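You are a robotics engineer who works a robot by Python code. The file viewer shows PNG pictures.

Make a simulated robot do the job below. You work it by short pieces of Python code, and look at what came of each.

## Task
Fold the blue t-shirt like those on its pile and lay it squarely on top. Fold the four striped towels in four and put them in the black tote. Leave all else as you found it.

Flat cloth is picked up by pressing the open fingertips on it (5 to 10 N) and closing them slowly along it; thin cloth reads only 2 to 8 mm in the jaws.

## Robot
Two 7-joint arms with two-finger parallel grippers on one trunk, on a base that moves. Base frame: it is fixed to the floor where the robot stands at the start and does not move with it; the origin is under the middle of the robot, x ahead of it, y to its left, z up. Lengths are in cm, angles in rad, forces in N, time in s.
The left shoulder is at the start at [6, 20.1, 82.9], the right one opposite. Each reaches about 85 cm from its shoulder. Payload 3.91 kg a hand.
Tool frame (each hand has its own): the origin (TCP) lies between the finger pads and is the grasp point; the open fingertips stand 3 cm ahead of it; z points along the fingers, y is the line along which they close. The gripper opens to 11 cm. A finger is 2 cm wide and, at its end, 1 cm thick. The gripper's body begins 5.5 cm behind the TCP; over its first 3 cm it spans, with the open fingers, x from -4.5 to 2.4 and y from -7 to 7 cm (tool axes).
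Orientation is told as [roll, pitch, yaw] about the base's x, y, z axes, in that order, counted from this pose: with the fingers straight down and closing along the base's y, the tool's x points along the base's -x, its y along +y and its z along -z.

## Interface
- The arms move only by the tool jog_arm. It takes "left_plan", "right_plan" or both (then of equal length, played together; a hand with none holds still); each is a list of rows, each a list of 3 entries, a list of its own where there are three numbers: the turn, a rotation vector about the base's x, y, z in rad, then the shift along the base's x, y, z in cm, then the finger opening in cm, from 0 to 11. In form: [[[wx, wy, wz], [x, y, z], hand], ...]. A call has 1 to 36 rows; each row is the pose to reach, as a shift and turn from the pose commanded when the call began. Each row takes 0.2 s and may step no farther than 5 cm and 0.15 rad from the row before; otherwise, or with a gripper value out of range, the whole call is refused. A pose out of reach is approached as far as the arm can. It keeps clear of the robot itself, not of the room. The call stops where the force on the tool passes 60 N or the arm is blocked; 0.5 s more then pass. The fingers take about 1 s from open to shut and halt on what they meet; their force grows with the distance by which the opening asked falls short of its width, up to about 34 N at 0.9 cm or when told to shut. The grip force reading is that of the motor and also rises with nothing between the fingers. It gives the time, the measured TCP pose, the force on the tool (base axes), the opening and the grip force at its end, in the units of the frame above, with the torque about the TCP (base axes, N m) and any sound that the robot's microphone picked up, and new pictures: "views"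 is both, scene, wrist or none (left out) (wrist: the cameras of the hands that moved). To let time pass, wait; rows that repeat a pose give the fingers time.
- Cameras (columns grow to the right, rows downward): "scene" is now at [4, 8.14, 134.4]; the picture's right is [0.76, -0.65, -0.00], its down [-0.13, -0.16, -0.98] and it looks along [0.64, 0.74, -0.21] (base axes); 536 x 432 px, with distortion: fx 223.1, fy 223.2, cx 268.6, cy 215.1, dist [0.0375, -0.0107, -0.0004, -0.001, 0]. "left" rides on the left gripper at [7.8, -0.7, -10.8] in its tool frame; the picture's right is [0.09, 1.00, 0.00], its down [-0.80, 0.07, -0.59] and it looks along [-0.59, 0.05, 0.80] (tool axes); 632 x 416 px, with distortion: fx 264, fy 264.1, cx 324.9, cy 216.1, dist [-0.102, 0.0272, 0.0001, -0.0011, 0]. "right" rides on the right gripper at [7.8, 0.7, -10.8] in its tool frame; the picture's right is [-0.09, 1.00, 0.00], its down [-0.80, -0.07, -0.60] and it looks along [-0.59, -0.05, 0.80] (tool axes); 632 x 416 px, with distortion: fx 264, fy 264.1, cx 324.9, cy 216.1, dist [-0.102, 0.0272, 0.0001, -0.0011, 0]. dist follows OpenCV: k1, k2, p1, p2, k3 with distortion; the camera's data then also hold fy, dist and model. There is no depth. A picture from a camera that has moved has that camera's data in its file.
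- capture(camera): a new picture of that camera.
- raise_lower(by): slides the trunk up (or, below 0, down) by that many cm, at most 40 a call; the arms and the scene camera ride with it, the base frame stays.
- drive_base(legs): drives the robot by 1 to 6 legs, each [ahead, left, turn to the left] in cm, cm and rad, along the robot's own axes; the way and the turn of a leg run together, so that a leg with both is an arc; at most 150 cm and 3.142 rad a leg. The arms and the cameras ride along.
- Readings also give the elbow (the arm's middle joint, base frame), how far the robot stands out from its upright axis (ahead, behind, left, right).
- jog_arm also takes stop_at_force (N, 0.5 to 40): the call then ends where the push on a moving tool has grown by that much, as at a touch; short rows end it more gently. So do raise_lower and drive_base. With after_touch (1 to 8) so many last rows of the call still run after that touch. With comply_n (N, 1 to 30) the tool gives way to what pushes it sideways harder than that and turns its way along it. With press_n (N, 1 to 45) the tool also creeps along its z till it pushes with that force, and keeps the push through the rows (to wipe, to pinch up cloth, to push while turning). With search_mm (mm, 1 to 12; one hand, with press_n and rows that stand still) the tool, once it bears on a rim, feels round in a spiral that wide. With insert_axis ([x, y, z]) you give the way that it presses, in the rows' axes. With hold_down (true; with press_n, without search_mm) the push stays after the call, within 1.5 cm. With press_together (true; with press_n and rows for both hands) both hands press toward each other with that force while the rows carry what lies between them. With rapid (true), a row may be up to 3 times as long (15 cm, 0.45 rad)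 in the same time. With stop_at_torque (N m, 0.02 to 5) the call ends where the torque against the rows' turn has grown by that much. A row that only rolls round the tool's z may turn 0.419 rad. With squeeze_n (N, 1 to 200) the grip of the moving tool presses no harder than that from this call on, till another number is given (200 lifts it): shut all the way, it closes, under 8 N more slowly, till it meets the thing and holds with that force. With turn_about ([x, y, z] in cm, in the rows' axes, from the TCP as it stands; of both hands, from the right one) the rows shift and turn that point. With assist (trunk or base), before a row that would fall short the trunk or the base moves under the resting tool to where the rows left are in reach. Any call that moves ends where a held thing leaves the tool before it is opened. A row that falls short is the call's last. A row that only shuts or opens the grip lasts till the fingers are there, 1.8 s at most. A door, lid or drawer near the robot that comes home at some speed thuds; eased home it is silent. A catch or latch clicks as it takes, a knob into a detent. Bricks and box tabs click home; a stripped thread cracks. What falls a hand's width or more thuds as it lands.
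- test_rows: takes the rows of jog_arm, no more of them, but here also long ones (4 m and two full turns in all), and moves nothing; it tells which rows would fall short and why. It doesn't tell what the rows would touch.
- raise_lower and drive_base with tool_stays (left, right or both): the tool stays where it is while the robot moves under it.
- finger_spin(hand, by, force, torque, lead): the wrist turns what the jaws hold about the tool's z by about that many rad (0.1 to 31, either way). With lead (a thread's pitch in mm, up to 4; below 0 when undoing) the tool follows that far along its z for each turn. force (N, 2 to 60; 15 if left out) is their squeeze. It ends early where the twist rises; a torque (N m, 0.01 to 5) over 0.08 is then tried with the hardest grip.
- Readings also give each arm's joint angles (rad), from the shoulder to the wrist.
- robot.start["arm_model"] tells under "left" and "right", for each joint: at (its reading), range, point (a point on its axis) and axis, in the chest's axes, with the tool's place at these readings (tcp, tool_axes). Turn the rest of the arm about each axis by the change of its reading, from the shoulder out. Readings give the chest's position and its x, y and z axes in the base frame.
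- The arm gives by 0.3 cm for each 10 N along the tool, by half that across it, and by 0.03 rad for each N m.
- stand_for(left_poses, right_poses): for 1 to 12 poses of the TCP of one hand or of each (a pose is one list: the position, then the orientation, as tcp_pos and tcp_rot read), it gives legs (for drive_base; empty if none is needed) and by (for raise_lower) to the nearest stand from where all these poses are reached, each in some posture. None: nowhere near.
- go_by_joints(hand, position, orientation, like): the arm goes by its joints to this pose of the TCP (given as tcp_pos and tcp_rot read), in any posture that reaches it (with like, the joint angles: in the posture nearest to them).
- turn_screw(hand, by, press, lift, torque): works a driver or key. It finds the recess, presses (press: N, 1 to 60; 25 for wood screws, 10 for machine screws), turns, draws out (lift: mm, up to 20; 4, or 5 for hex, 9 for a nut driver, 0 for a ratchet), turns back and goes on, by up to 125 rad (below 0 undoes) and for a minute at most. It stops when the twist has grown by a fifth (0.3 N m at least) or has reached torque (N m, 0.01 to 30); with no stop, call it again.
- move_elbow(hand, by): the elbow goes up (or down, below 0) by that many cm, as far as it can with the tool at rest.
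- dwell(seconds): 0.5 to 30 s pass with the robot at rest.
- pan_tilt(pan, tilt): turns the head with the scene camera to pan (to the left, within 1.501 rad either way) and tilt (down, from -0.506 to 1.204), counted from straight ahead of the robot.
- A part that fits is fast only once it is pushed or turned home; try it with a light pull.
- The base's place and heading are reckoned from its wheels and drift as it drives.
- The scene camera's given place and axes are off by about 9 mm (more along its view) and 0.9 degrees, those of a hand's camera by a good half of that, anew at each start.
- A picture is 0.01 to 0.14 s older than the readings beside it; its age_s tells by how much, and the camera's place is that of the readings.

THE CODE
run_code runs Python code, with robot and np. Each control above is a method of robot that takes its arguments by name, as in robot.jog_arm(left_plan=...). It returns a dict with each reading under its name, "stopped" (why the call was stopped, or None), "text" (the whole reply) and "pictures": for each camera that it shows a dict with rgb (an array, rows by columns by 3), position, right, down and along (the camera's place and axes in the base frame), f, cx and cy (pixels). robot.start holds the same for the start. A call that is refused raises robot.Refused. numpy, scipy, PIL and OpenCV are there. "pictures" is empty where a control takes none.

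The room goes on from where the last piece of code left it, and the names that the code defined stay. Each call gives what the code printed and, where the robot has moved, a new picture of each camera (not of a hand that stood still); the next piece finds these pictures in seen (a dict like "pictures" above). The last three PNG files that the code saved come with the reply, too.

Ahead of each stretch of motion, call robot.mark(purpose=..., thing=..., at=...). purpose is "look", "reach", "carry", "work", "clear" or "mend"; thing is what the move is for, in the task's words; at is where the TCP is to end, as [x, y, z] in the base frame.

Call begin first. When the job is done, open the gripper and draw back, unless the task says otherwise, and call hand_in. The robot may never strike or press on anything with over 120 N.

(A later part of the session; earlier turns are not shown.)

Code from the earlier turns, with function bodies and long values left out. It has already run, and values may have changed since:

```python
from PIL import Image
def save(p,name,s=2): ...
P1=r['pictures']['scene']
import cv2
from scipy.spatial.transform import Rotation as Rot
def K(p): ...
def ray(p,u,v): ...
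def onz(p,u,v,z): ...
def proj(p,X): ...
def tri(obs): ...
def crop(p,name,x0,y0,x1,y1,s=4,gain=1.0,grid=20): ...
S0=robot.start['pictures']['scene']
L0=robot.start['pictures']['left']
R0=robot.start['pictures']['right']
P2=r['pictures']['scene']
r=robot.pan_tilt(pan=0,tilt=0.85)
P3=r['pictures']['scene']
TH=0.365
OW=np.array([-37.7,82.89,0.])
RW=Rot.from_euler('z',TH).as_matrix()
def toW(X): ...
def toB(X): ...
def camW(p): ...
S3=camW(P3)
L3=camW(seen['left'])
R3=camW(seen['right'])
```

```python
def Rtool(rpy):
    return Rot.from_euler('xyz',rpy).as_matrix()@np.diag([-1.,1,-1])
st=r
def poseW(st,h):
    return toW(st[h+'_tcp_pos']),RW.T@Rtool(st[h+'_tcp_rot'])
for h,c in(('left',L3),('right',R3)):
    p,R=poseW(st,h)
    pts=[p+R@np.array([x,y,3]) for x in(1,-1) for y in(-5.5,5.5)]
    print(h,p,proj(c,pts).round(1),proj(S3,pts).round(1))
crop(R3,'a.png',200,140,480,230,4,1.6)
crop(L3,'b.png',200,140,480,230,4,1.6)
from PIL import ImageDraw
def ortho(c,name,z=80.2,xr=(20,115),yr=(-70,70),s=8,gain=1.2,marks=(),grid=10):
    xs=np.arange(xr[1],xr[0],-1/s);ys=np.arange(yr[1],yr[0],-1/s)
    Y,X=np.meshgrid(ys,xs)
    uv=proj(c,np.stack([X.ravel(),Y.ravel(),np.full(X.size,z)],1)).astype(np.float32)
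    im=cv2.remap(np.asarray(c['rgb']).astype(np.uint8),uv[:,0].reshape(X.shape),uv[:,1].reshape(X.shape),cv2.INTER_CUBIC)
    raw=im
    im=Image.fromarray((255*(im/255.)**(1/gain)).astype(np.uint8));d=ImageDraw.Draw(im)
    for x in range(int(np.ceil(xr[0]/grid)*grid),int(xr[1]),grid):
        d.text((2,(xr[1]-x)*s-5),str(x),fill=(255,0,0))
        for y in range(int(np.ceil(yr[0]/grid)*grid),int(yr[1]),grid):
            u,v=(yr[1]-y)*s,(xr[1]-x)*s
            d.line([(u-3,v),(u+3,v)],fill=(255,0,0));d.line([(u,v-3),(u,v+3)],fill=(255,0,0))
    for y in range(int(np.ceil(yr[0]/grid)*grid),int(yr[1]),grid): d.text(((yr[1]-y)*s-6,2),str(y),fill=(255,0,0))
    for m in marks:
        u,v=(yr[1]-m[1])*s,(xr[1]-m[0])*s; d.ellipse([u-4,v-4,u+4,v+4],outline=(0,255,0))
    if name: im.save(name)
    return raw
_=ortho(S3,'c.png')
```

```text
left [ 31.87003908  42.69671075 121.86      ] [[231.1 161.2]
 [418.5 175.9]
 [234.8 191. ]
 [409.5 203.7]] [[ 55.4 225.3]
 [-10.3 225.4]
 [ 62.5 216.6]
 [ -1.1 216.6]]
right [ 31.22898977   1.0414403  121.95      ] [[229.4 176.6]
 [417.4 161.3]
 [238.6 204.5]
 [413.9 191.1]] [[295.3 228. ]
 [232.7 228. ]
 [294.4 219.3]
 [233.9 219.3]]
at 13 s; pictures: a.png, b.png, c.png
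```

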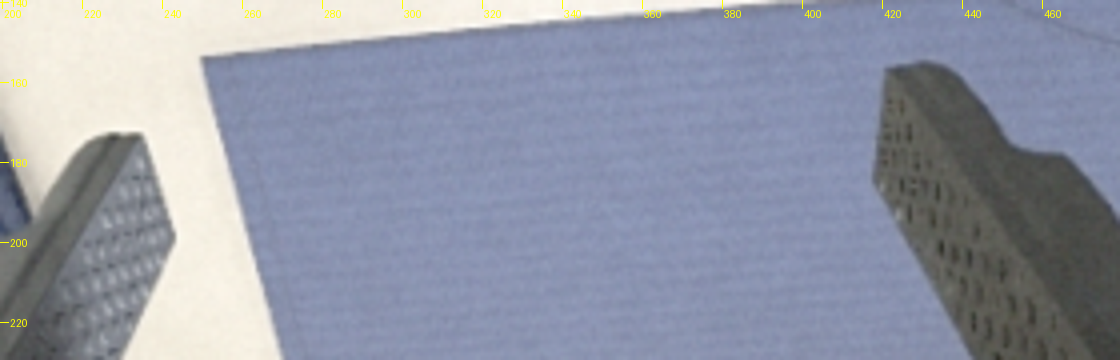

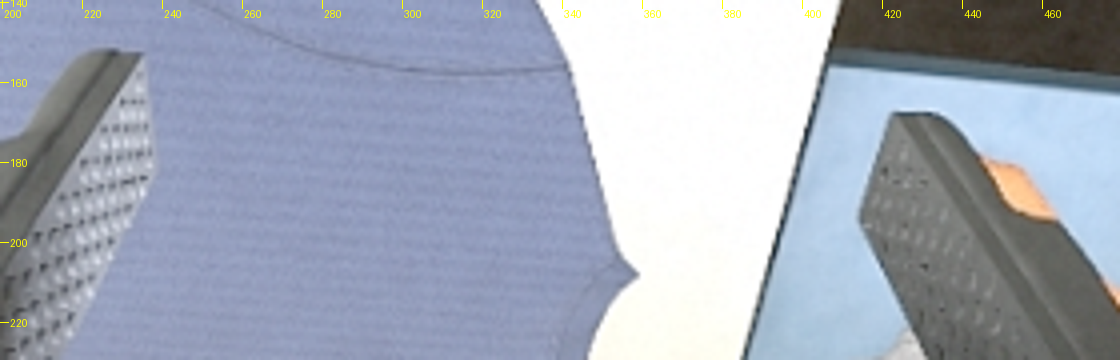

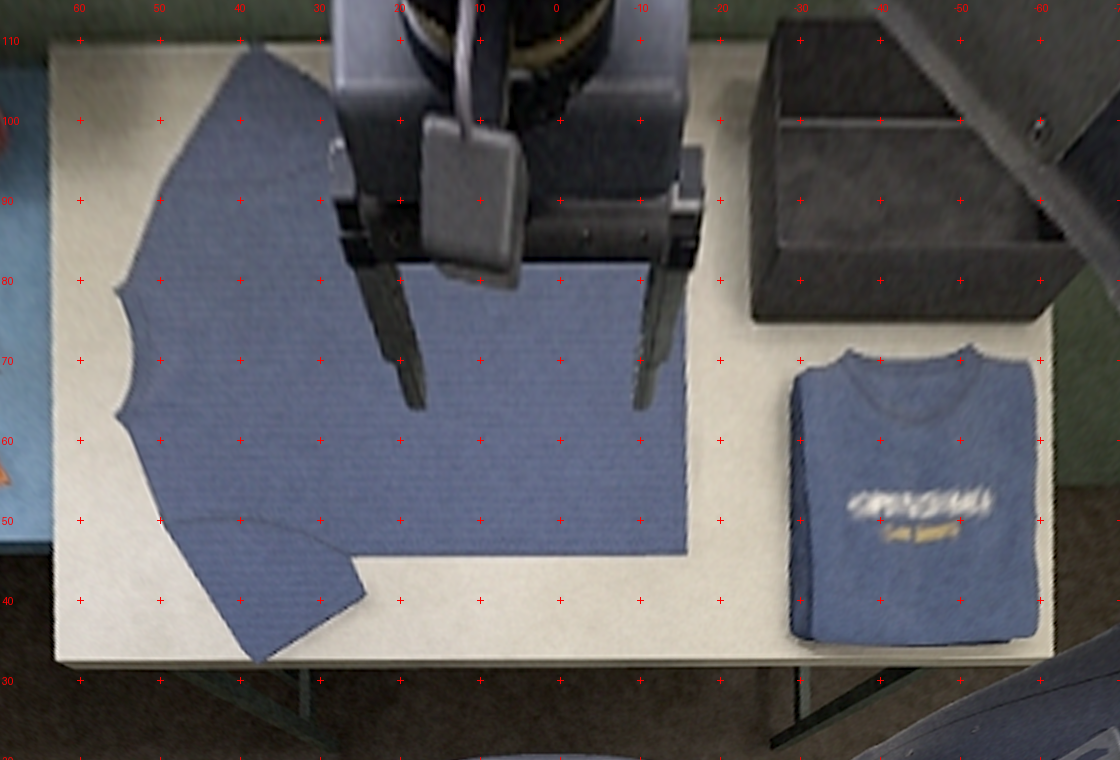

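```python
from scipy.optimize import least_squares
def corr(c,v):
    q=dict(c);A=np.stack([c['right'],c['down'],c['along']],1)
    q['position']=c['position']+A@v[:3]
    A2=A@Rot.from_rotvec(v[3:6]).as_matrix()
    q['right'],q['down'],q['along']=A2[:,0],A2[:,1],A2[:,2]
    return q
pl,Rl=poseW(st,'left');pr,Rr=poseW(st,'right')
fx=[('right',R3,pr+Rr@np.array([1,-5.5,3]),(235,172.5)),('right',R3,pr+Rr@np.array([1,5.5,3]),(420.5,156)),('right',R3,pr+Rr@np.array([-1,-5.5,3]),(243,198.5)),('right',R3,pr+Rr@np.array([-1,5.5,3]),(417.3,185)),
('left',L3,pl+Rl@np.array([1,-5.5,3]),(235,152.3)),('left',L3,pl+Rl@np.array([1,5.5,3]),(422.3,167.5)),('left',L3,pl+Rl@np.array([-1,-5.5,3]),(238,182)),('left',L3,pl+Rl@np.array([-1,5.5,3]),(414,194)),
('scene',S3,pr+Rr@np.array([1,5.5,3]),(227.5,220.7)),('scene',S3,pr+Rr@np.array([1,-5.5,3]),(291.5,220.7))]
tp=[[('scene',S3,314,260.7),('right',R3,249.7,153.5),('left',L3,43,123)],
[('scene',S3,197,273.7),('right',R3,439,115.5),('left',L3,222,107.5)],
[('scene',S3,129,222.3),('right',R3,545.5,196),('left',L3,359.3,207.7)],
[('scene',S3,130.5,251.5),('right',R3,541,147),('left',L3,341,155.5)],
[('scene',S3,62,300),('left',L3,424,82)],
[('scene',S3,469.3,298.7),('right',R3,33,122.5)]]
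idx={'scene':0,'left':1,'right':2}
def res(v):
    C=v[:18].reshape(3,6);zt=v[18];Q=v[19:].reshape(-1,2);o=[]
    for n,c,X,uv in fx: o+=list((proj(corr(c,C[idx[n]]),X)[0]-uv)/1.5)
    for q,obs in zip(Q,tp):
        for n,c,u,w in obs: o+=list((proj(corr(c,C[idx[n]]),[q[0],q[1],zt])[0]-(u,w))/0.8)
    o+=list(C[0]/[.5,.5,.8,.009,.009,.009])+list(C[1]/[.3,.3,.45,.005,.005,.005])+list(C[2]/[.3,.3,.45,.005,.005,.005])
    return np.array(o)
v0=np.r_[np.zeros(18),80,np.array([onz(o[0][1],o[0][2],o[0][3],80)[:2] for o in tp]).ravel()]
s=least_squares(res,v0);print(s.x[:18].reshape(3,6).round(3),s.x[18],s.x[19:].reshape(-1,2).round(1),np.round(s.fun,1))
CAL={k:s.x[:18].reshape(3,6)[i] for k,i in idx.items()}
def cam(p,n): return corr(camW(p),CAL[n])
S3c=corr(S3,CAL['scene']);R3c=corr(R3,CAL['right']);L3c=corr(L3,CAL['left'])
ZT=s.x[18]
_=ortho(S3c,'a.png',ZT);_=ortho(R3c,'b.png',ZT);_=ortho(L3c,'c.png',ZT)
for n,o in dict(pile_nr=[(S3c,456.5,290),(R3c,45.5,131)],pile_nl=[(S3c,367,291),(R3c,161,113)],pile_fr=[(S3c,409,210.5),(R3c,127,246)],collar_r=[(S3c,389.5,206.5),(R3c,155,251)],prn=[(S3c,394,254.5),(R3c,135.5,176)]).items():
    X,e=tri(o);print(n,X.round(1),np.round(e,2))
```

```text
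[[ 0.544  0.778  0.618 -0.01   0.004 -0.007]
 [-0.211  0.406  0.046 -0.008 -0.001  0.   ]
 [-0.183  0.406 -0.152  0.005 -0.004 -0.003]] 80.00908204731367 [[ 44.4 -16.6]
 [ 39.3  22.9]
 [ 60.6  53.5]
 [ 47.4  47.4]
 [ 31.   61. ]
 [ 32.2 -62.1]] [-0.3 -0.8  0.1  0.3  0.2  0.5 -0.2  1.  -0.2 -0.4  0.2 -0.5  0.2  0.1
 -0.4  0.7  0.3  0.3  0.1  0.6  0.4  0.   0.4  0.4 -0.1 -0.4 -0.1  0.1
 -0.1 -0.8 -0.1  0.8 -0.2  0.2 -0.5 -0.4  0.3  0.4  0.8  0.6  0.3 -0.1
  0.2  0.4 -0.4 -0.5 -0.2 -0.2 -0.2 -0.3 -0.2 -0.2  1.1  1.6  0.8 -1.2
  0.5 -0.8 -0.7  1.4  0.1 -1.7 -0.3  0.1 -0.6  1.4 -0.3  1.  -0.7 -0.6]
pile_nr [ 33.6 -57.4  82.8] [0.03 0.03]
pile_nl [ 33.1 -30.8  82.7] [0.26 0.26]
pile_fr [ 64.8 -55.4  83.8] [0.06 0.06]
collar_r [ 68.8 -50.2  81.8] [0.11 0.11]
prn [ 46.  -43.6  82. ] [0.03 0.03]
at 13 s; pictures: a.png, b.png, c.png
```

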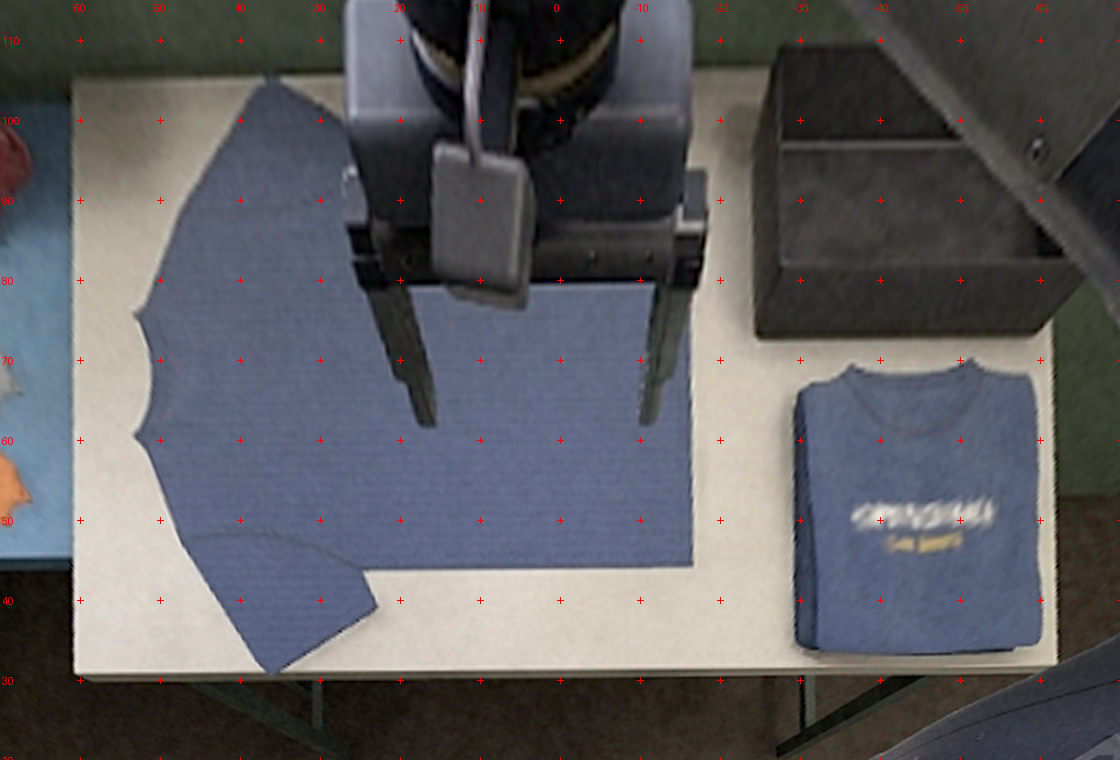

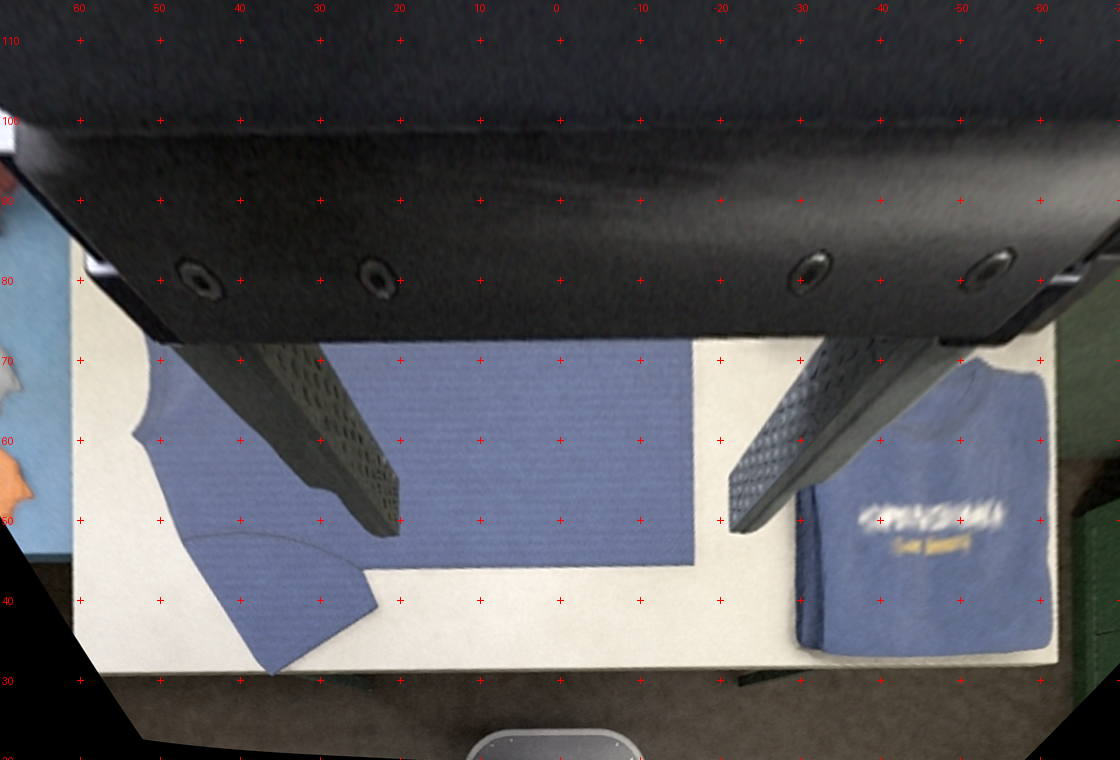

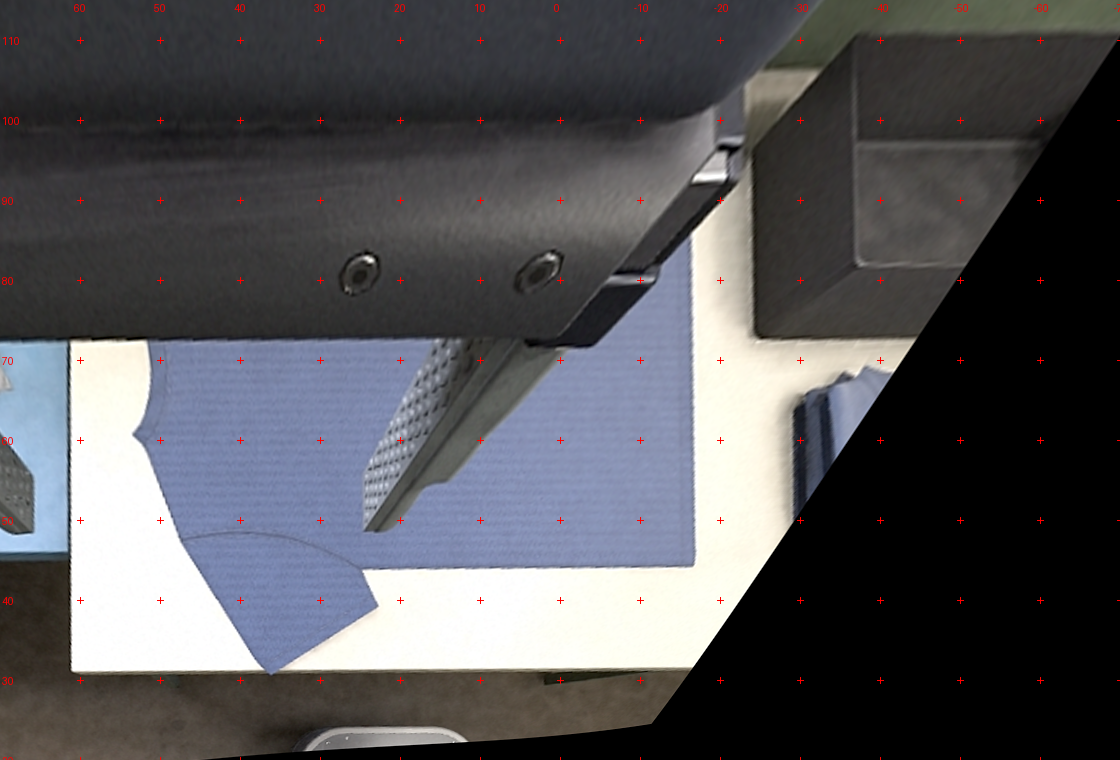

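```python
S0c=cam(S0,'scene');P1c=cam(P1,'scene');P2c=cam(P2,'scene')
crop(S0c,'a.png',95,140,335,225,5,1.3)
crop(P1c,'b.png',260,25,536,140,4,1.3)
crop(S3c,'c.png',30,0,500,120,3,1.3)
for n,o in dict(tcr=[(S3c,469.3,298.7)],).items(): pass
print(onz(P2c,191.5,26,80),onz(P2c,526,127.5,80),onz(P1c,195,169,80),onz(P1c,488.5,240.5,80),onz(S0c,321,286,80))
for n,o in dict(tote_nl=[(S3c,328,187),(L3c,74,224)],tote_fl=[(S3c,319,152.5),(L3c,92,302)]).items():
    X,e=tri(o);print(n,X.round(1),np.round(e,2))
```

```text
[30.13345564 56.96363591 80.        ] [105.536069   -61.49337846  80.        ] [30.19817603 56.43424178 80.        ] [106.54950251 -61.48187855  80.        ] [106.2853619  -62.22389136  80.        ]
tote_nl [ 76.  -25.8  81.2] [3.33 3.33]
tote_fl [ 97.5 -24.3  87.9] [0. 0.]
at 13 s; pictures: a.png, b.png, c.png
```

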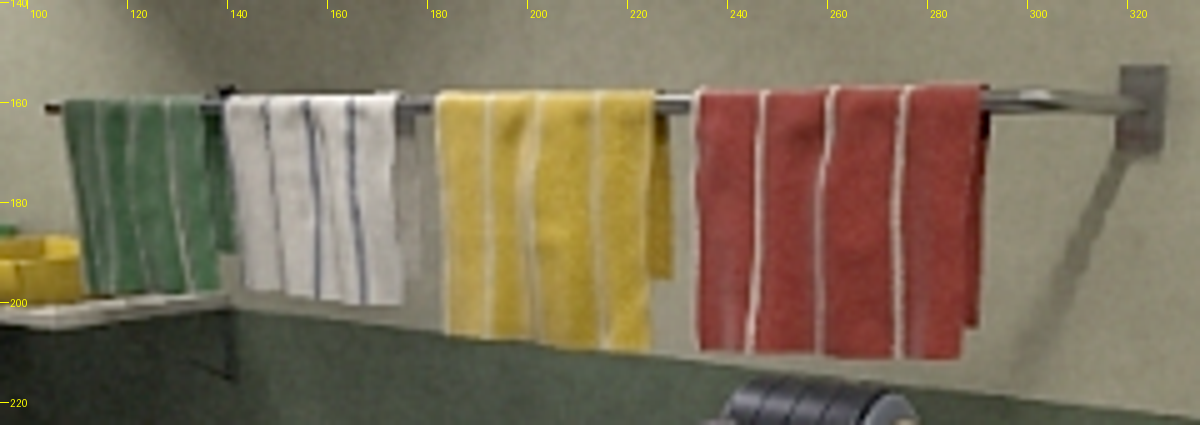

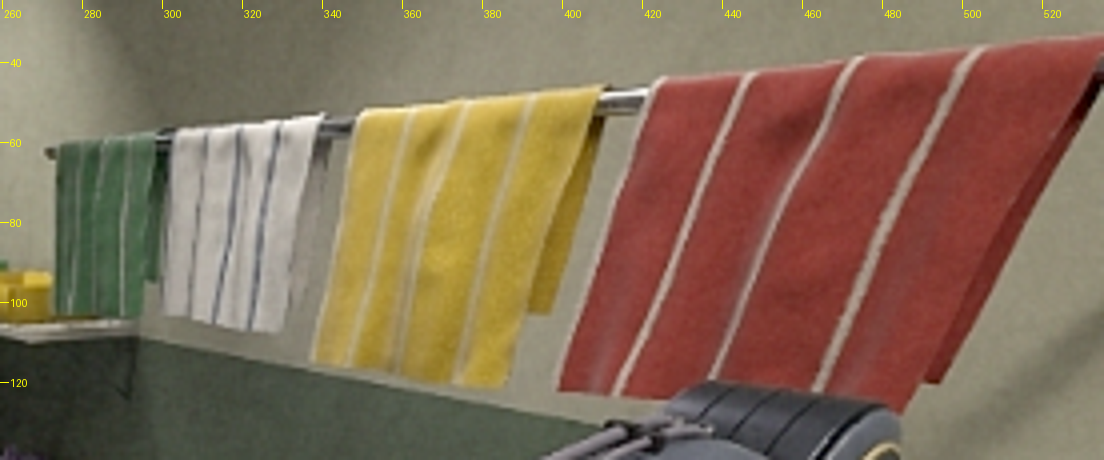

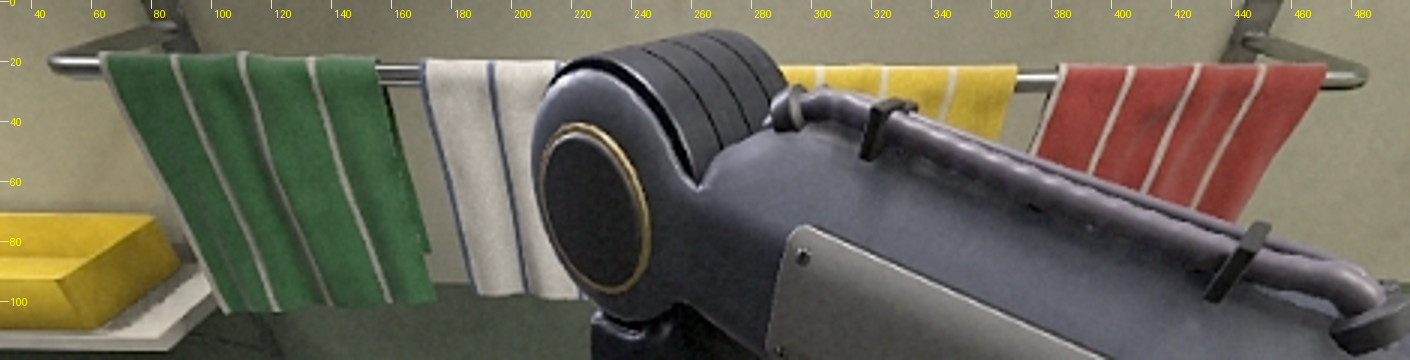

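```python
for n,o in dict(red_tl=[(S3c,382.5,21),(S0c,234,157),(P1c,423,43.5)],red_tr=[(S3c,471,21),(S0c,290.5,156.5)],
 yel_tr=[(S3c,368,21.5),(S0c,225,157.5),(P1c,410,45.5)],wh_tl=[(S3c,171,19.5),(S0c,139.5,158.5),(P1c,302,56.5)],
 wh_bl=[(S3c,188.5,98),(S0c,143,197),(P1c,300,103)],gr_bl=[(S3c,104,104),(S0c,112,197.5),(P1c,273,102.5)],gr_br=[(S3c,174,99.5),(S0c,138,197),(P1c,294,103)]).items():
    X,e=tri(o);print(n,X.round(1),np.round(e,2))
def onx(p,u,v,x):
    o,d=ray(p,u,v); return o+d*(x-o[0])/d[0]
for n,uv in dict(redbl=(234,209.5),redbr=(286.5,211),yelbl=(183,206),yelbr=(224,209.5)).items(): print(n,onx(S0c,*uv,83).round(1))
for n,uv in dict(redback=(290,205),yelback=(228.5,195)).items(): print(n,onx(S0c,*uv,86).round(1))
# helper: rows from absolute W poses
CMD={}
def sync(st):
    for h in('left','right'):
        p,R=poseW(st,h);CMD[h]=[p,R,st[h+'_finger_gap']]
sync(st)
def ori(yaw=0,pitch=0,roll=0):
    # pitch>0: fingers lean to point along the hand's forward (+X at yaw 0); degrees
    return (Rot.from_euler('z',yaw,degrees=True)*Rot.from_euler('y',-pitch,degrees=True)*Rot.from_euler('x',roll,degrees=True)).as_matrix()@np.diag([-1.,1,-1])
def row(h,p,R,g):
    p0,R0,_=CMD[h]
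    return [list(RW@Rot.from_matrix(R@R0.T).as_rotvec()),list(RW@(np.array(p,float)-p0)),float(g)]
t=robot.test_rows(right_plan=[row('right',[45,-14,83],ori(),4)],left_plan=[row('left',[35,34,83],ori(),4)])
print(t)
```

```text
red_tl [ 84.9 -30.5 136.6] [0.07 0.43 0.43]
red_tr [ 85.4 -54.2 136.5] [0.06 0.06]
yel_tr [ 84.6 -26.6 136.5] [0.02 0.22 0.23]
wh_tl [ 82.9  25.2 136.3] [0.34 0.62 0.75]
wh_bl [ 83.6  26.1 117.1] [0.16 0.04 0.2 ]
gr_bl [ 83.5  54.7 114.6] [0.05 0.22 0.26]
gr_br [ 83.6  31.  116.6] [0.07 0.42 0.48]
redbl [ 83.  -31.7 116.5]
redbr [ 83.  -54.4 118.2]
yelbl [ 83.   -3.1 115.2]
yelbr [ 83.  -26.6 116. ]
redback [ 86.  -54.3 119.8]
yelback [ 86.  -26.8 121.6]
{'stopped': None, 'text': 'every row is in reach', 'every row is in reach': '', 'pictures': {}}
at 13 s; pictures: scene
```

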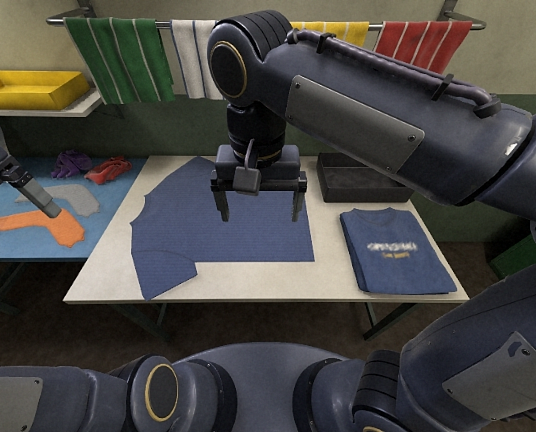

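```python
def tr(h,poses):
    return robot.test_rows(**{h+'_plan':[row(h,p,R,g) for p,R,g in poses]})['text']
for z in (90,85,80,75,70,65,60):
    print(z,tr('left',[([40,30,z+5],ori(0,0,-45),0),([35,10,z],ori(-90,60),0)]+[([x,0,z],ori(-135,80),0) for x in (30,27,24,21,18,15,12)])[:600])
```

```text
90 left hand would fall short: row 5, 6, 7, 8, 9 (row 5: the arm would meet the robot's body; short by 1.2 cm and 0.0 rad; the last pose is in reach with the trunk moved by -5.0 cm; with assist the robot looks for a place from which the rows are in reach)
85 left hand would fall short: row 5, 6, 7, 8, 9 (row 5: the arm would meet the robot's body; short by 1.6 cm and 0.0 rad; the last pose is in reach with the trunk moved by -10.0 cm; with assist the robot looks for a place from which the rows are in reach)
80 left hand would fall short: row 5, 6, 7, 8, 9 (row 5: the arm would meet the robot's body; short by 1.6 cm and 0.0 rad; the last pose is in reach with the trunk moved by -15.0 cm; with assist the robot looks for a place from which the rows are in reach)
75 left hand would fall short: row 8, 9 (row 8: the arm would meet the robot's body; short by 1.4 cm and 0.0 rad; the last pose is in reach with the trunk moved by 5.0 cm; with assist the robot looks for a place from which the rows are in reach)
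70 every row is in reach
65 every row is in reach
60 every row is in reach
at 13 s; pictures: scene
```

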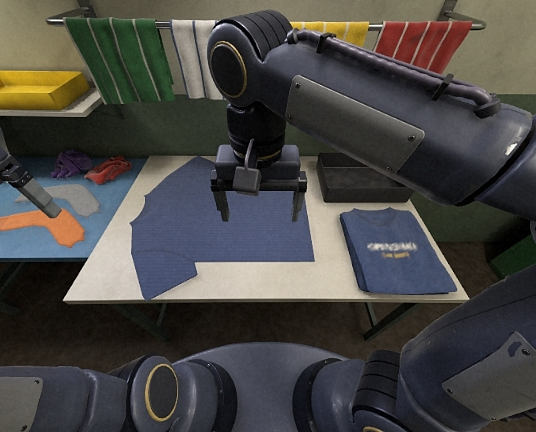

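```python
from scipy.interpolate import PchipInterpolator
from scipy.spatial.transform import Slerp
ST=st
def upd(r):
    global ST
    if 'left_tcp_pos' in r: ST=r; sync(r)
    return r
def show(r=None):
    r=r or ST
    for h in('left','right'):
        p,R=poseW(r,h)
        print(h,p.round(2),'dir',R[:,2].round(2),'gap',r[h+'_finger_gap'],'grip',r[h+'_grip_force'],'F',(np.array(r[h+'_force'])@RW).round(1),'elb',toW(r[h+'_elbow']).round(0),'q',r[h+'_joint angles'])
    b=r['robot x, y, heading'];print('t',r['time'],'stopped',r['stopped'],'base',toW([b[0],b[1],0])[:2].round(1),round(b[2]-TH,3),'chest z',r['chest position'][2])
    for l in r['text'].split('\n'):
        if any(w in l for w in('sound','short','heard','thud','left the')): print('  !',l)
def plan(keys,v=4.0,w=0.13,ease=True,linear=False,nmin=1):
    # keys: {hand:[(pos,R,gap),...]} in the work frame, equal length; start is the present pose
    hs=list(keys);n=len(keys[hs[0]]);seq={}
    for h in hs:
        s=[tuple(CMD[h])]
        for p,R,g in keys[h]:
            s.append((s[-1][0] if p is None else np.array(p,float),s[-1][1] if R is None else R,s[-1][2] if g is None else g))
        seq[h]=s
    d=[max(max(np.linalg.norm(seq[h][i+1][0]-seq[h][i][0])/v,Rot.from_matrix(seq[h][i+1][1]@seq[h][i][1].T).magnitude()/w,abs(seq[h][i+1][2]-seq[h][i][2])/2.2,0.05) for h in hs) for i in range(n)]
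    T=np.r_[0,np.cumsum(d)];tt=np.linspace(0,T[-1],600);D={}
    for h in hs:
        P=np.array([s[0] for s in seq[h]])
        D[h]=((np.stack([np.interp(tt,T,P[:,k]) for k in range(3)],1) if linear else PchipInterpolator(T,P)(tt)),Slerp(T,Rot.from_matrix([s[1] for s in seq[h]]))(tt),np.interp(tt,T,[s[2] for s in seq[h]]))
    ds=np.max([np.maximum.reduce([np.linalg.norm(np.diff(D[h][0],axis=0),axis=1)/v,(D[h][1][1:]*D[h][1][:-1].inv()).magnitude()/w,np.abs(np.diff(D[h][2]))/2.2]) for h in hs],0)+1e-9
    S=np.r_[0,np.cumsum(ds)]
    N=max(nmin,int(np.ceil(S[-1]+(1.4 if ease else 0))))
    wt=np.ones(N)
    if ease and N>=4: wt[0]=.55;wt[-1]=.35;wt[-2]=.7
    u=np.cumsum(wt)/wt.sum()*S[-1]
    ii=np.clip(np.searchsorted(S,u-1e-9),0,599);ii[-1]=599
    return {h:[(D[h][0][i],D[h][1][i].as_matrix(),float(np.clip(D[h][2][i],0,11))) for i in ii] for h in hs}
def rows(pl): return {h+'_plan':[row(h,*q) for q in pl[h]] for h in pl}
def test(pl):
    n=len(next(iter(pl.values())));k=int(np.ceil(n/36))
    return robot.test_rows(**rows({h:pl[h][::-1][::k][::-1] for h in pl}))['text']
def run(pl,check=True,**kw):
    n=len(next(iter(pl.values())))
    if check:
        t=test(pl)
        if 'every row is in reach' not in t: print('NOT RUN:',t); raise RuntimeError(t)
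    for i in range(0,n,36):
        r=upd(robot.jog_arm(**rows({h:pl[h][i:i+36] for h in pl}),**kw))
        if r['stopped']: print('STOPPED',r['stopped']);break
    return r
def go(v=4.0,w=0.13,linear=False,kw={},**keys): return run(plan(keys,v,w,linear=linear),**kw)
def mark(purpose,thing,at): robot.mark(purpose=purpose,thing=thing,at=[float(x) for x in toB(at).round(1)])
def snap(n):
    r=robot.capture(camera=n); return cam(r['pictures'][n],n)
print(robot.test_rows(**rows({'left':[([36,35,92],ori(-90),5),([36,35,83.2],ori(-90),0),([28,35,86],ori(-90),0),([20,35,86],ori(-90),0),([25,35,95],ori(-90),0),([38,35,99],ori(-90),0),([54,35,85],ori(-90,0,0),0)],
 'right':[([45.5,-13,92],ori(),4),([45.5,-13,83.2],ori(),0),([37,-13,86],ori(),0),([29.5,-13,86],ori(),0),([32,-13,89],ori(),0),([38,-13,92],ori(0,-20),0),([48,-13,84],ori(0,-45),0)]}))['text'])
for x in (9,6,3,0): print(x,tr('left',[([40,30,75],ori(0,0,-45),0),([35,10,68],ori(-90,60),0),([25,0,68],ori(-135,80),0),([x,0,68],ori(-135,80),0)])[:200])
```

```text
every row is in reach
9 every row is in reach
6 every row is in reach
3 every row is in reach
0 every row is in reach
at 13 s; pictures: scene
```

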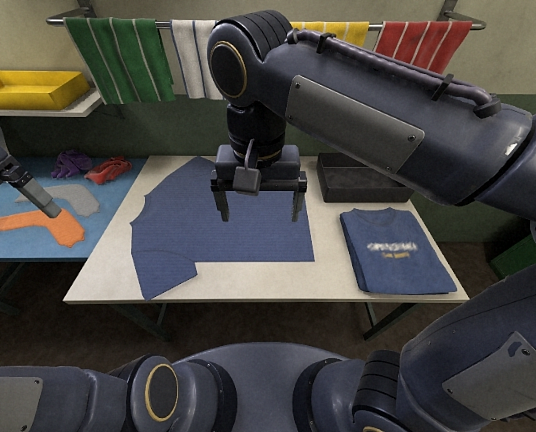

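```python
mark('reach','blue t-shirt: near sleeve and near hem corner',[36.2,34.8,83.2])
r=go(left=[([36.2,34.8,87],ori(-90),5)],right=[([45.7,-13.2,87],ori(),4.5)],v=4.5,w=0.14)
show()
Lp=snap('left');Rp=snap('right');Sp=snap('scene')
def tips(h,g=None):
    p,R,gg=CMD[h];g=gg if g is None else g
    return [p+R@np.array([x,s*(g/2+t),3]) for x in(-1,1) for s in(-1,1) for t in(0,1)]
_=ortho(Lp,'a.png',80.2,(25,55),(15,55),20,marks=tips('left'),grid=5)
_=ortho(Rp,'b.png',80.2,(35,60),(-30,5),20,marks=tips('right'),grid=5)
_=ortho(Sp,'c.png',80.2)
```

```text
left [36.12 34.75 87.11] dir [-0. -0. -1.] gap 4.9 grip 0.1 F [ 0.2  0.  -0.1] elb [ 18.  35. 133.] q [0.339, 0.372, -0.073, 2.075, -0.52, 0.618, -1.564]
right [ 45.62 -13.24  87.01] dir [-0. -0. -1.] gap 4.41 grip 0.1 F [-0.2  0.1  0. ] elb [ 27. -22. 131.] q [-0.316, 0.71, -0.178, 1.827, -0.358, 0.705, 0.461]
t 17.6 stopped None base [-0. -0.] 0.0 chest z 104.91
at 18 s; pictures: scene, right, left, a.png, b.png, c.png
```

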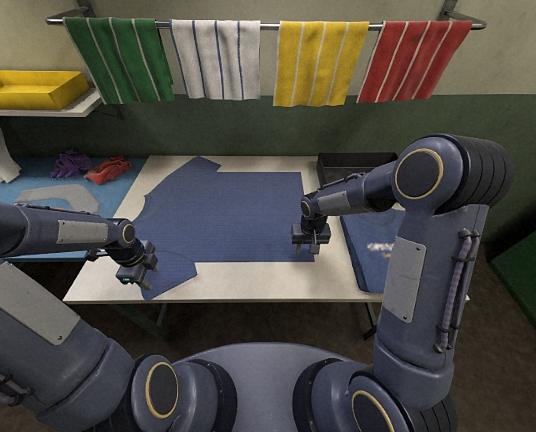

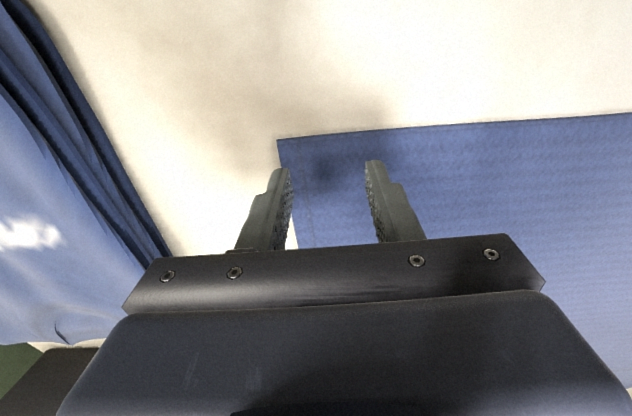

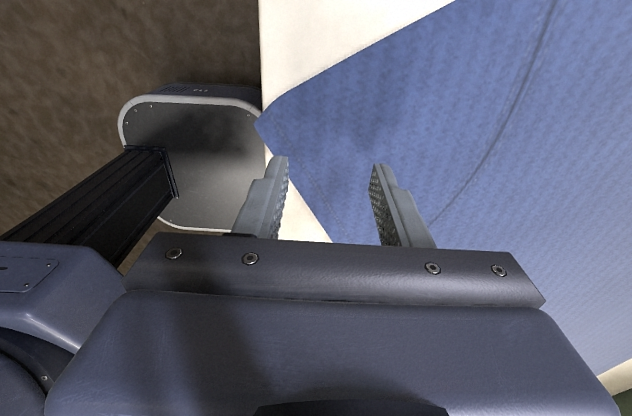

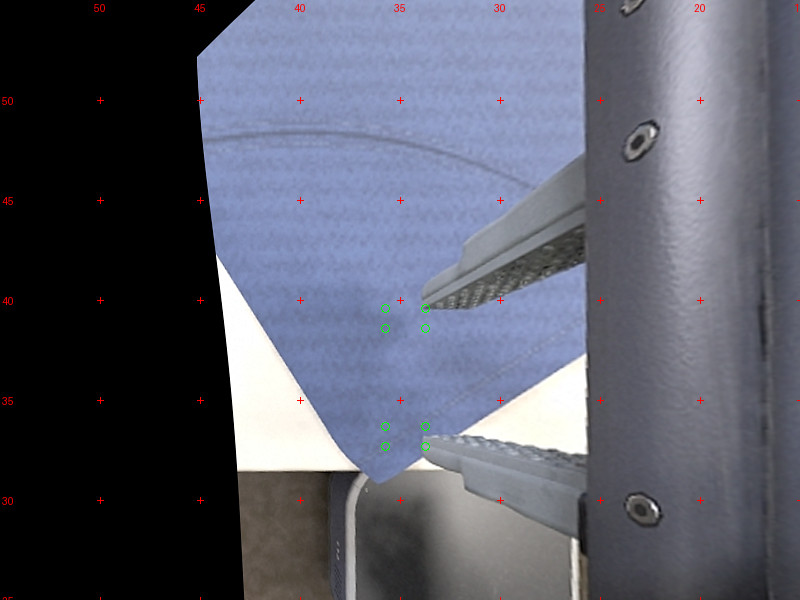

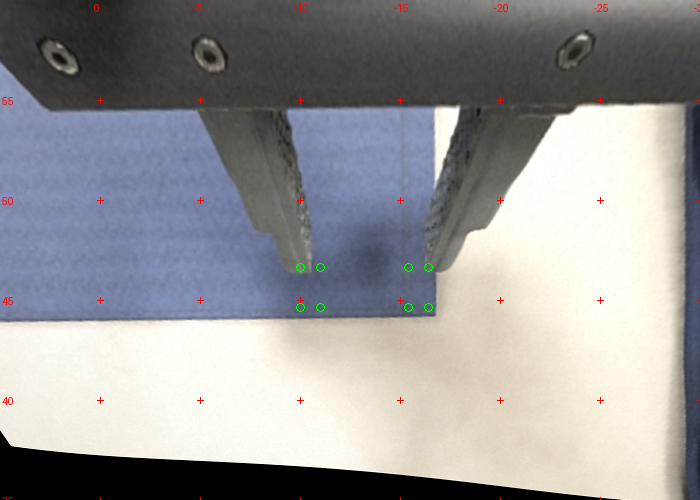

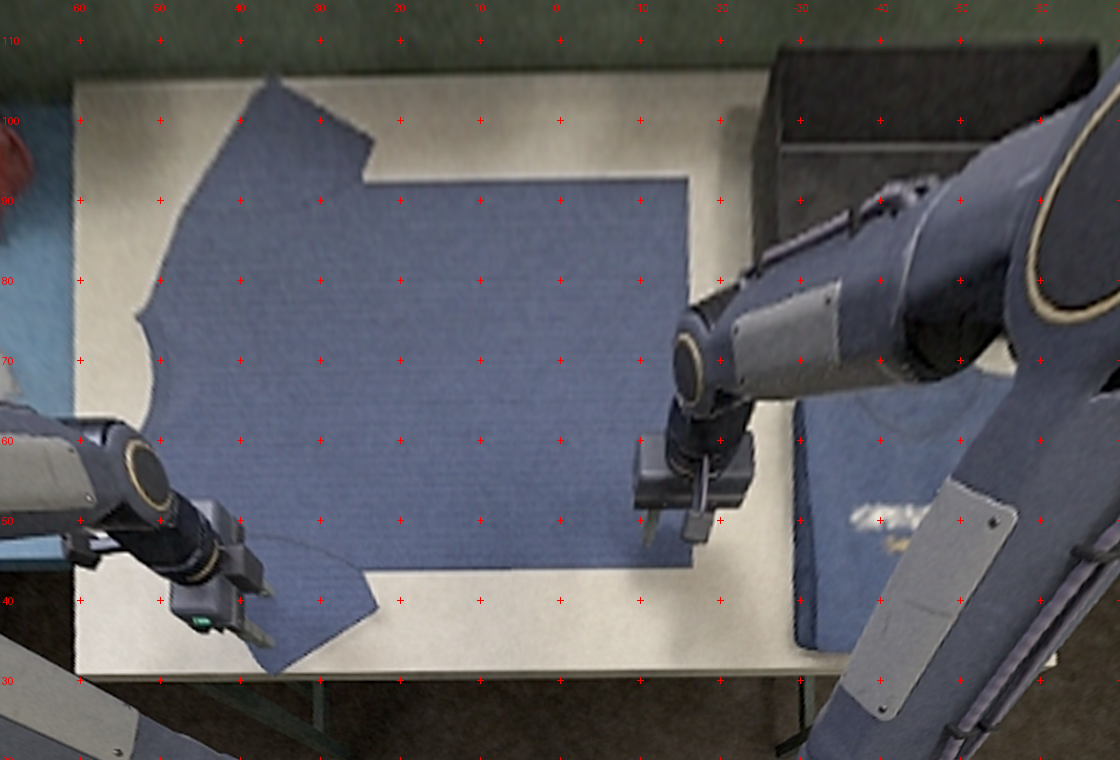

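```python
crop(Rp,'c.png',0,0,200,380,3,1.4)
def hold(hs,gaps):
    return {h:[(CMD[h][0],CMD[h][1],g[i] if isinstance(g,(list,tuple)) else g) for g in gaps] for i,h in enumerate(hs)}
r=go(left=[([36.2,35.2,83.9],ori(-90),5)],right=[([45.6,-13.1,83.9],ori(),4.5)],v=2)
r=run(hold(['left','right'],[(5,4.5)]*5),check=False,press_n=7)
show()
gs=[(5*(1-t),4.5*(1-t)) for t in np.linspace(0.1,1,10)]+[(0,0)]*2
r=run(hold(['left','right'],gs),check=False,press_n=7)
show()
Lp=snap('left');Rp=snap('right')
crop(Lp,'a.png',200,60,460,260,4,1.2);crop(Rp,'b.png',200,60,460,260,4,1.2)
```

```text
left [36.14 35.23 83.19] dir [ 0. -0. -1.] gap 4.9 grip 0.1 F [ 0.2 -0.7  7.2] elb [ 21.  36. 131.] q [0.361, 0.485, -0.11, 2.068, -0.567, 0.499, -1.538]
right [ 45.61 -13.13  83.23] dir [ 0.  0. -1.] gap 4.41 grip 0.0 F [-0.1  1.   6.5] elb [ 30. -21. 129.] q [-0.298, 0.805, -0.194, 1.831, -0.372, 0.604, 0.475]
t 20.1 stopped None base [-0. -0.] 0.0 chest z 104.94
left [36.23 35.21 83.19] dir [ 0. -0. -1.] gap 0.46 grip 3.8 F [-0.4 -1.   7. ] elb [ 21.  36. 131.] q [0.363, 0.485, -0.106, 2.066, -0.565, 0.499, -1.539]
right [ 45.61 -13.08  83.23] dir [ 0.01 -0.   -1.  ] gap 0.64 grip 4.5 F [0.7 1.2 6.8] elb [ 30. -21. 130.] q [-0.305, 0.803, -0.199, 1.836, -0.374, 0.592, 0.485]
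t 33.2 stopped None base [-0. -0.] 0.0 chest z 104.91
at 33 s; pictures: scene, right, left, c.png, a.png, b.png
```

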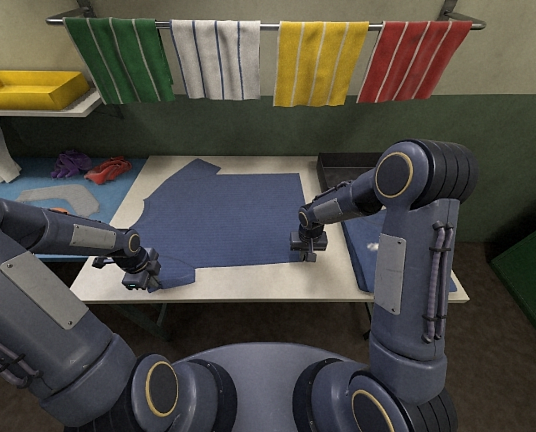

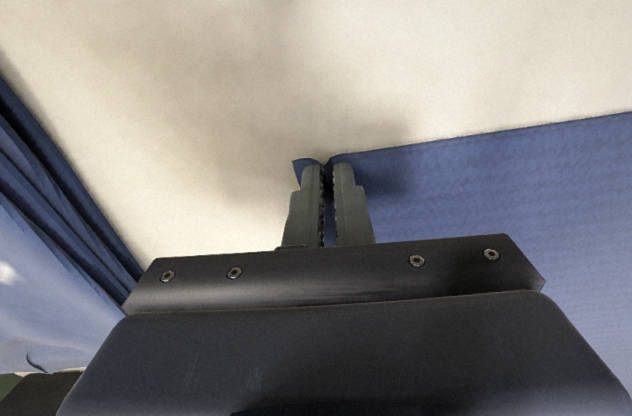

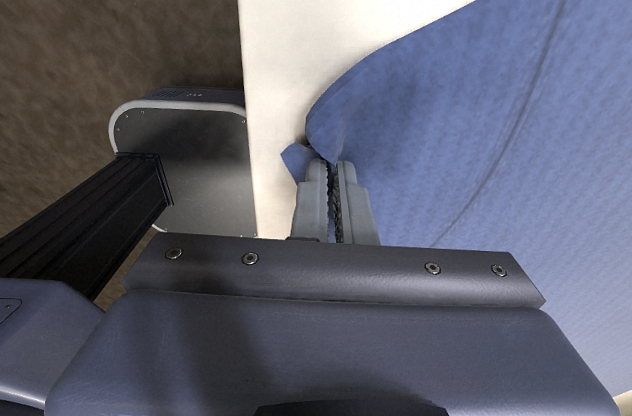

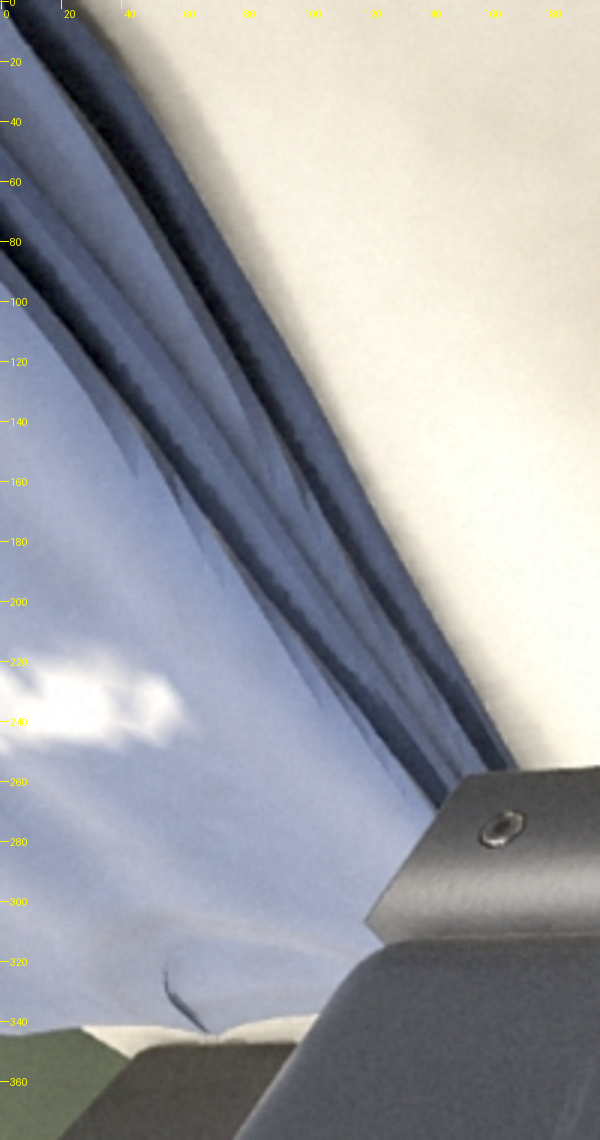

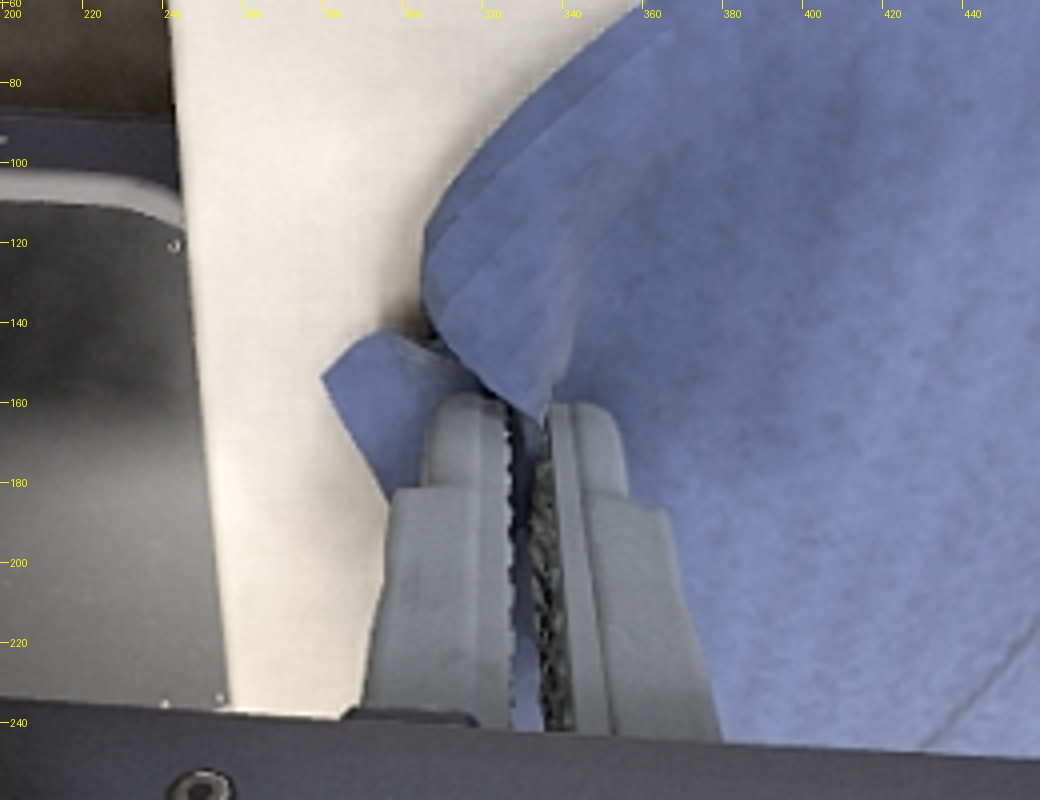

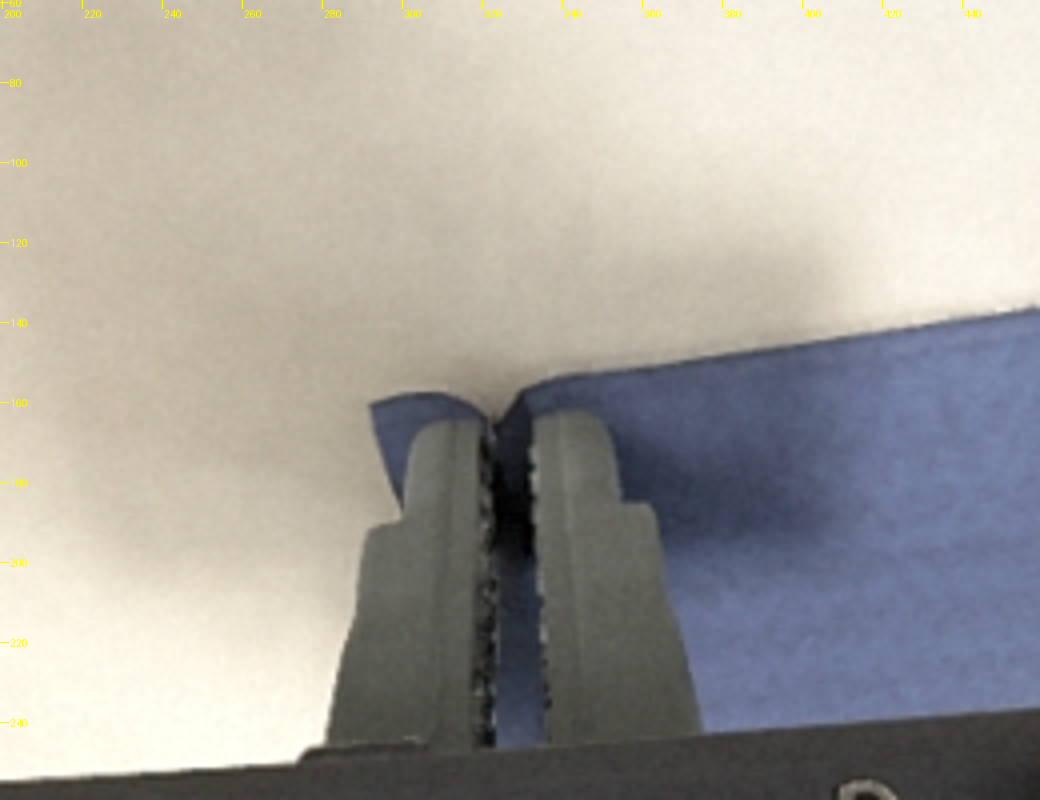

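```python
GAP={'left':0,'right':0}
def sync(st):
    for h in('left','right'):
        p,R=poseW(st,h);CMD[h]=[p,R,GAP[h]]
def run(pl,check=True,**kw):
    n=len(next(iter(pl.values())))
    if check:
        t=test(pl)
        if 'every row is in reach' not in t: print('NOT RUN:',t); raise RuntimeError(t)
    for i in range(0,n,36):
        a=rows({h:pl[h][i:i+36] for h in pl})
        r=robot.jog_arm(**a,**kw)
        for h in pl: GAP[h]=pl[h][i:i+36][-1][2]
        upd(r)
        if r['stopped']: print('STOPPED',r['stopped']);break
    return r
sync(ST)
print(ST['text'])
c=robot.capture(camera='scene');print(c['text'])
Sp=cam(c['pictures']['scene'],'scene')
_=ortho(Sp,'a.png',80.2)
```

```text
time: 33.2
left_tcp_pos: [-16.42, 128.71, 83.19]
left_tcp_rot: [0.003, -0.004, -1.206]
left_force: [0.0, -1.1, 7.0]
left_mean force: [0.02, -0.91, 7.08]
left_wrist_torque: [-0.06, 0.02, -0.01]
left_finger_gap: 0.46
left_grip_force: 3.8
left_joint angles: [0.363, 0.485, -0.106, 2.066, -0.565, 0.499, -1.539]
left_elbow: [-30.9, 123.8, 131.1]
right_tcp_pos: [9.57, 86.95, 83.23]
right_tcp_rot: [0.0, -0.011, 0.363]
right_force: [0.2, 1.4, 6.8]
right_mean force: [0.13, 1.01, 6.8]
right_wrist_torque: [0.01, -0.05, 0.0]
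right_finger_gap: 0.64
right_grip_force: 4.5
right_joint angles: [-0.305, 0.803, -0.199, 1.836, -0.374, 0.592, 0.485]
right_elbow: [-2.5, 73.7, 129.5]
left joints allow a turn about the tool's z of: [1.745, -6.109]
right joints allow a turn about the tool's z of: [3.665, -4.014]
trunk travel left (down, up): [-49.3, 9.7]
robot x, y, heading: [-37.7, 82.88, 0.365]
stands out: [51.0, 29.0, 45.0, 29.0]
chest position: [-37.32, 83.18, 104.91]
chest axes: [[0.9332, 0.3593, -0.0013], [-0.3593, 0.9332, -0.0005], [0.0011, 0.0009, 1.0]]
head pan, tilt: [-0.002, 0.852]
taken
at 33 s; pictures: a.png
```

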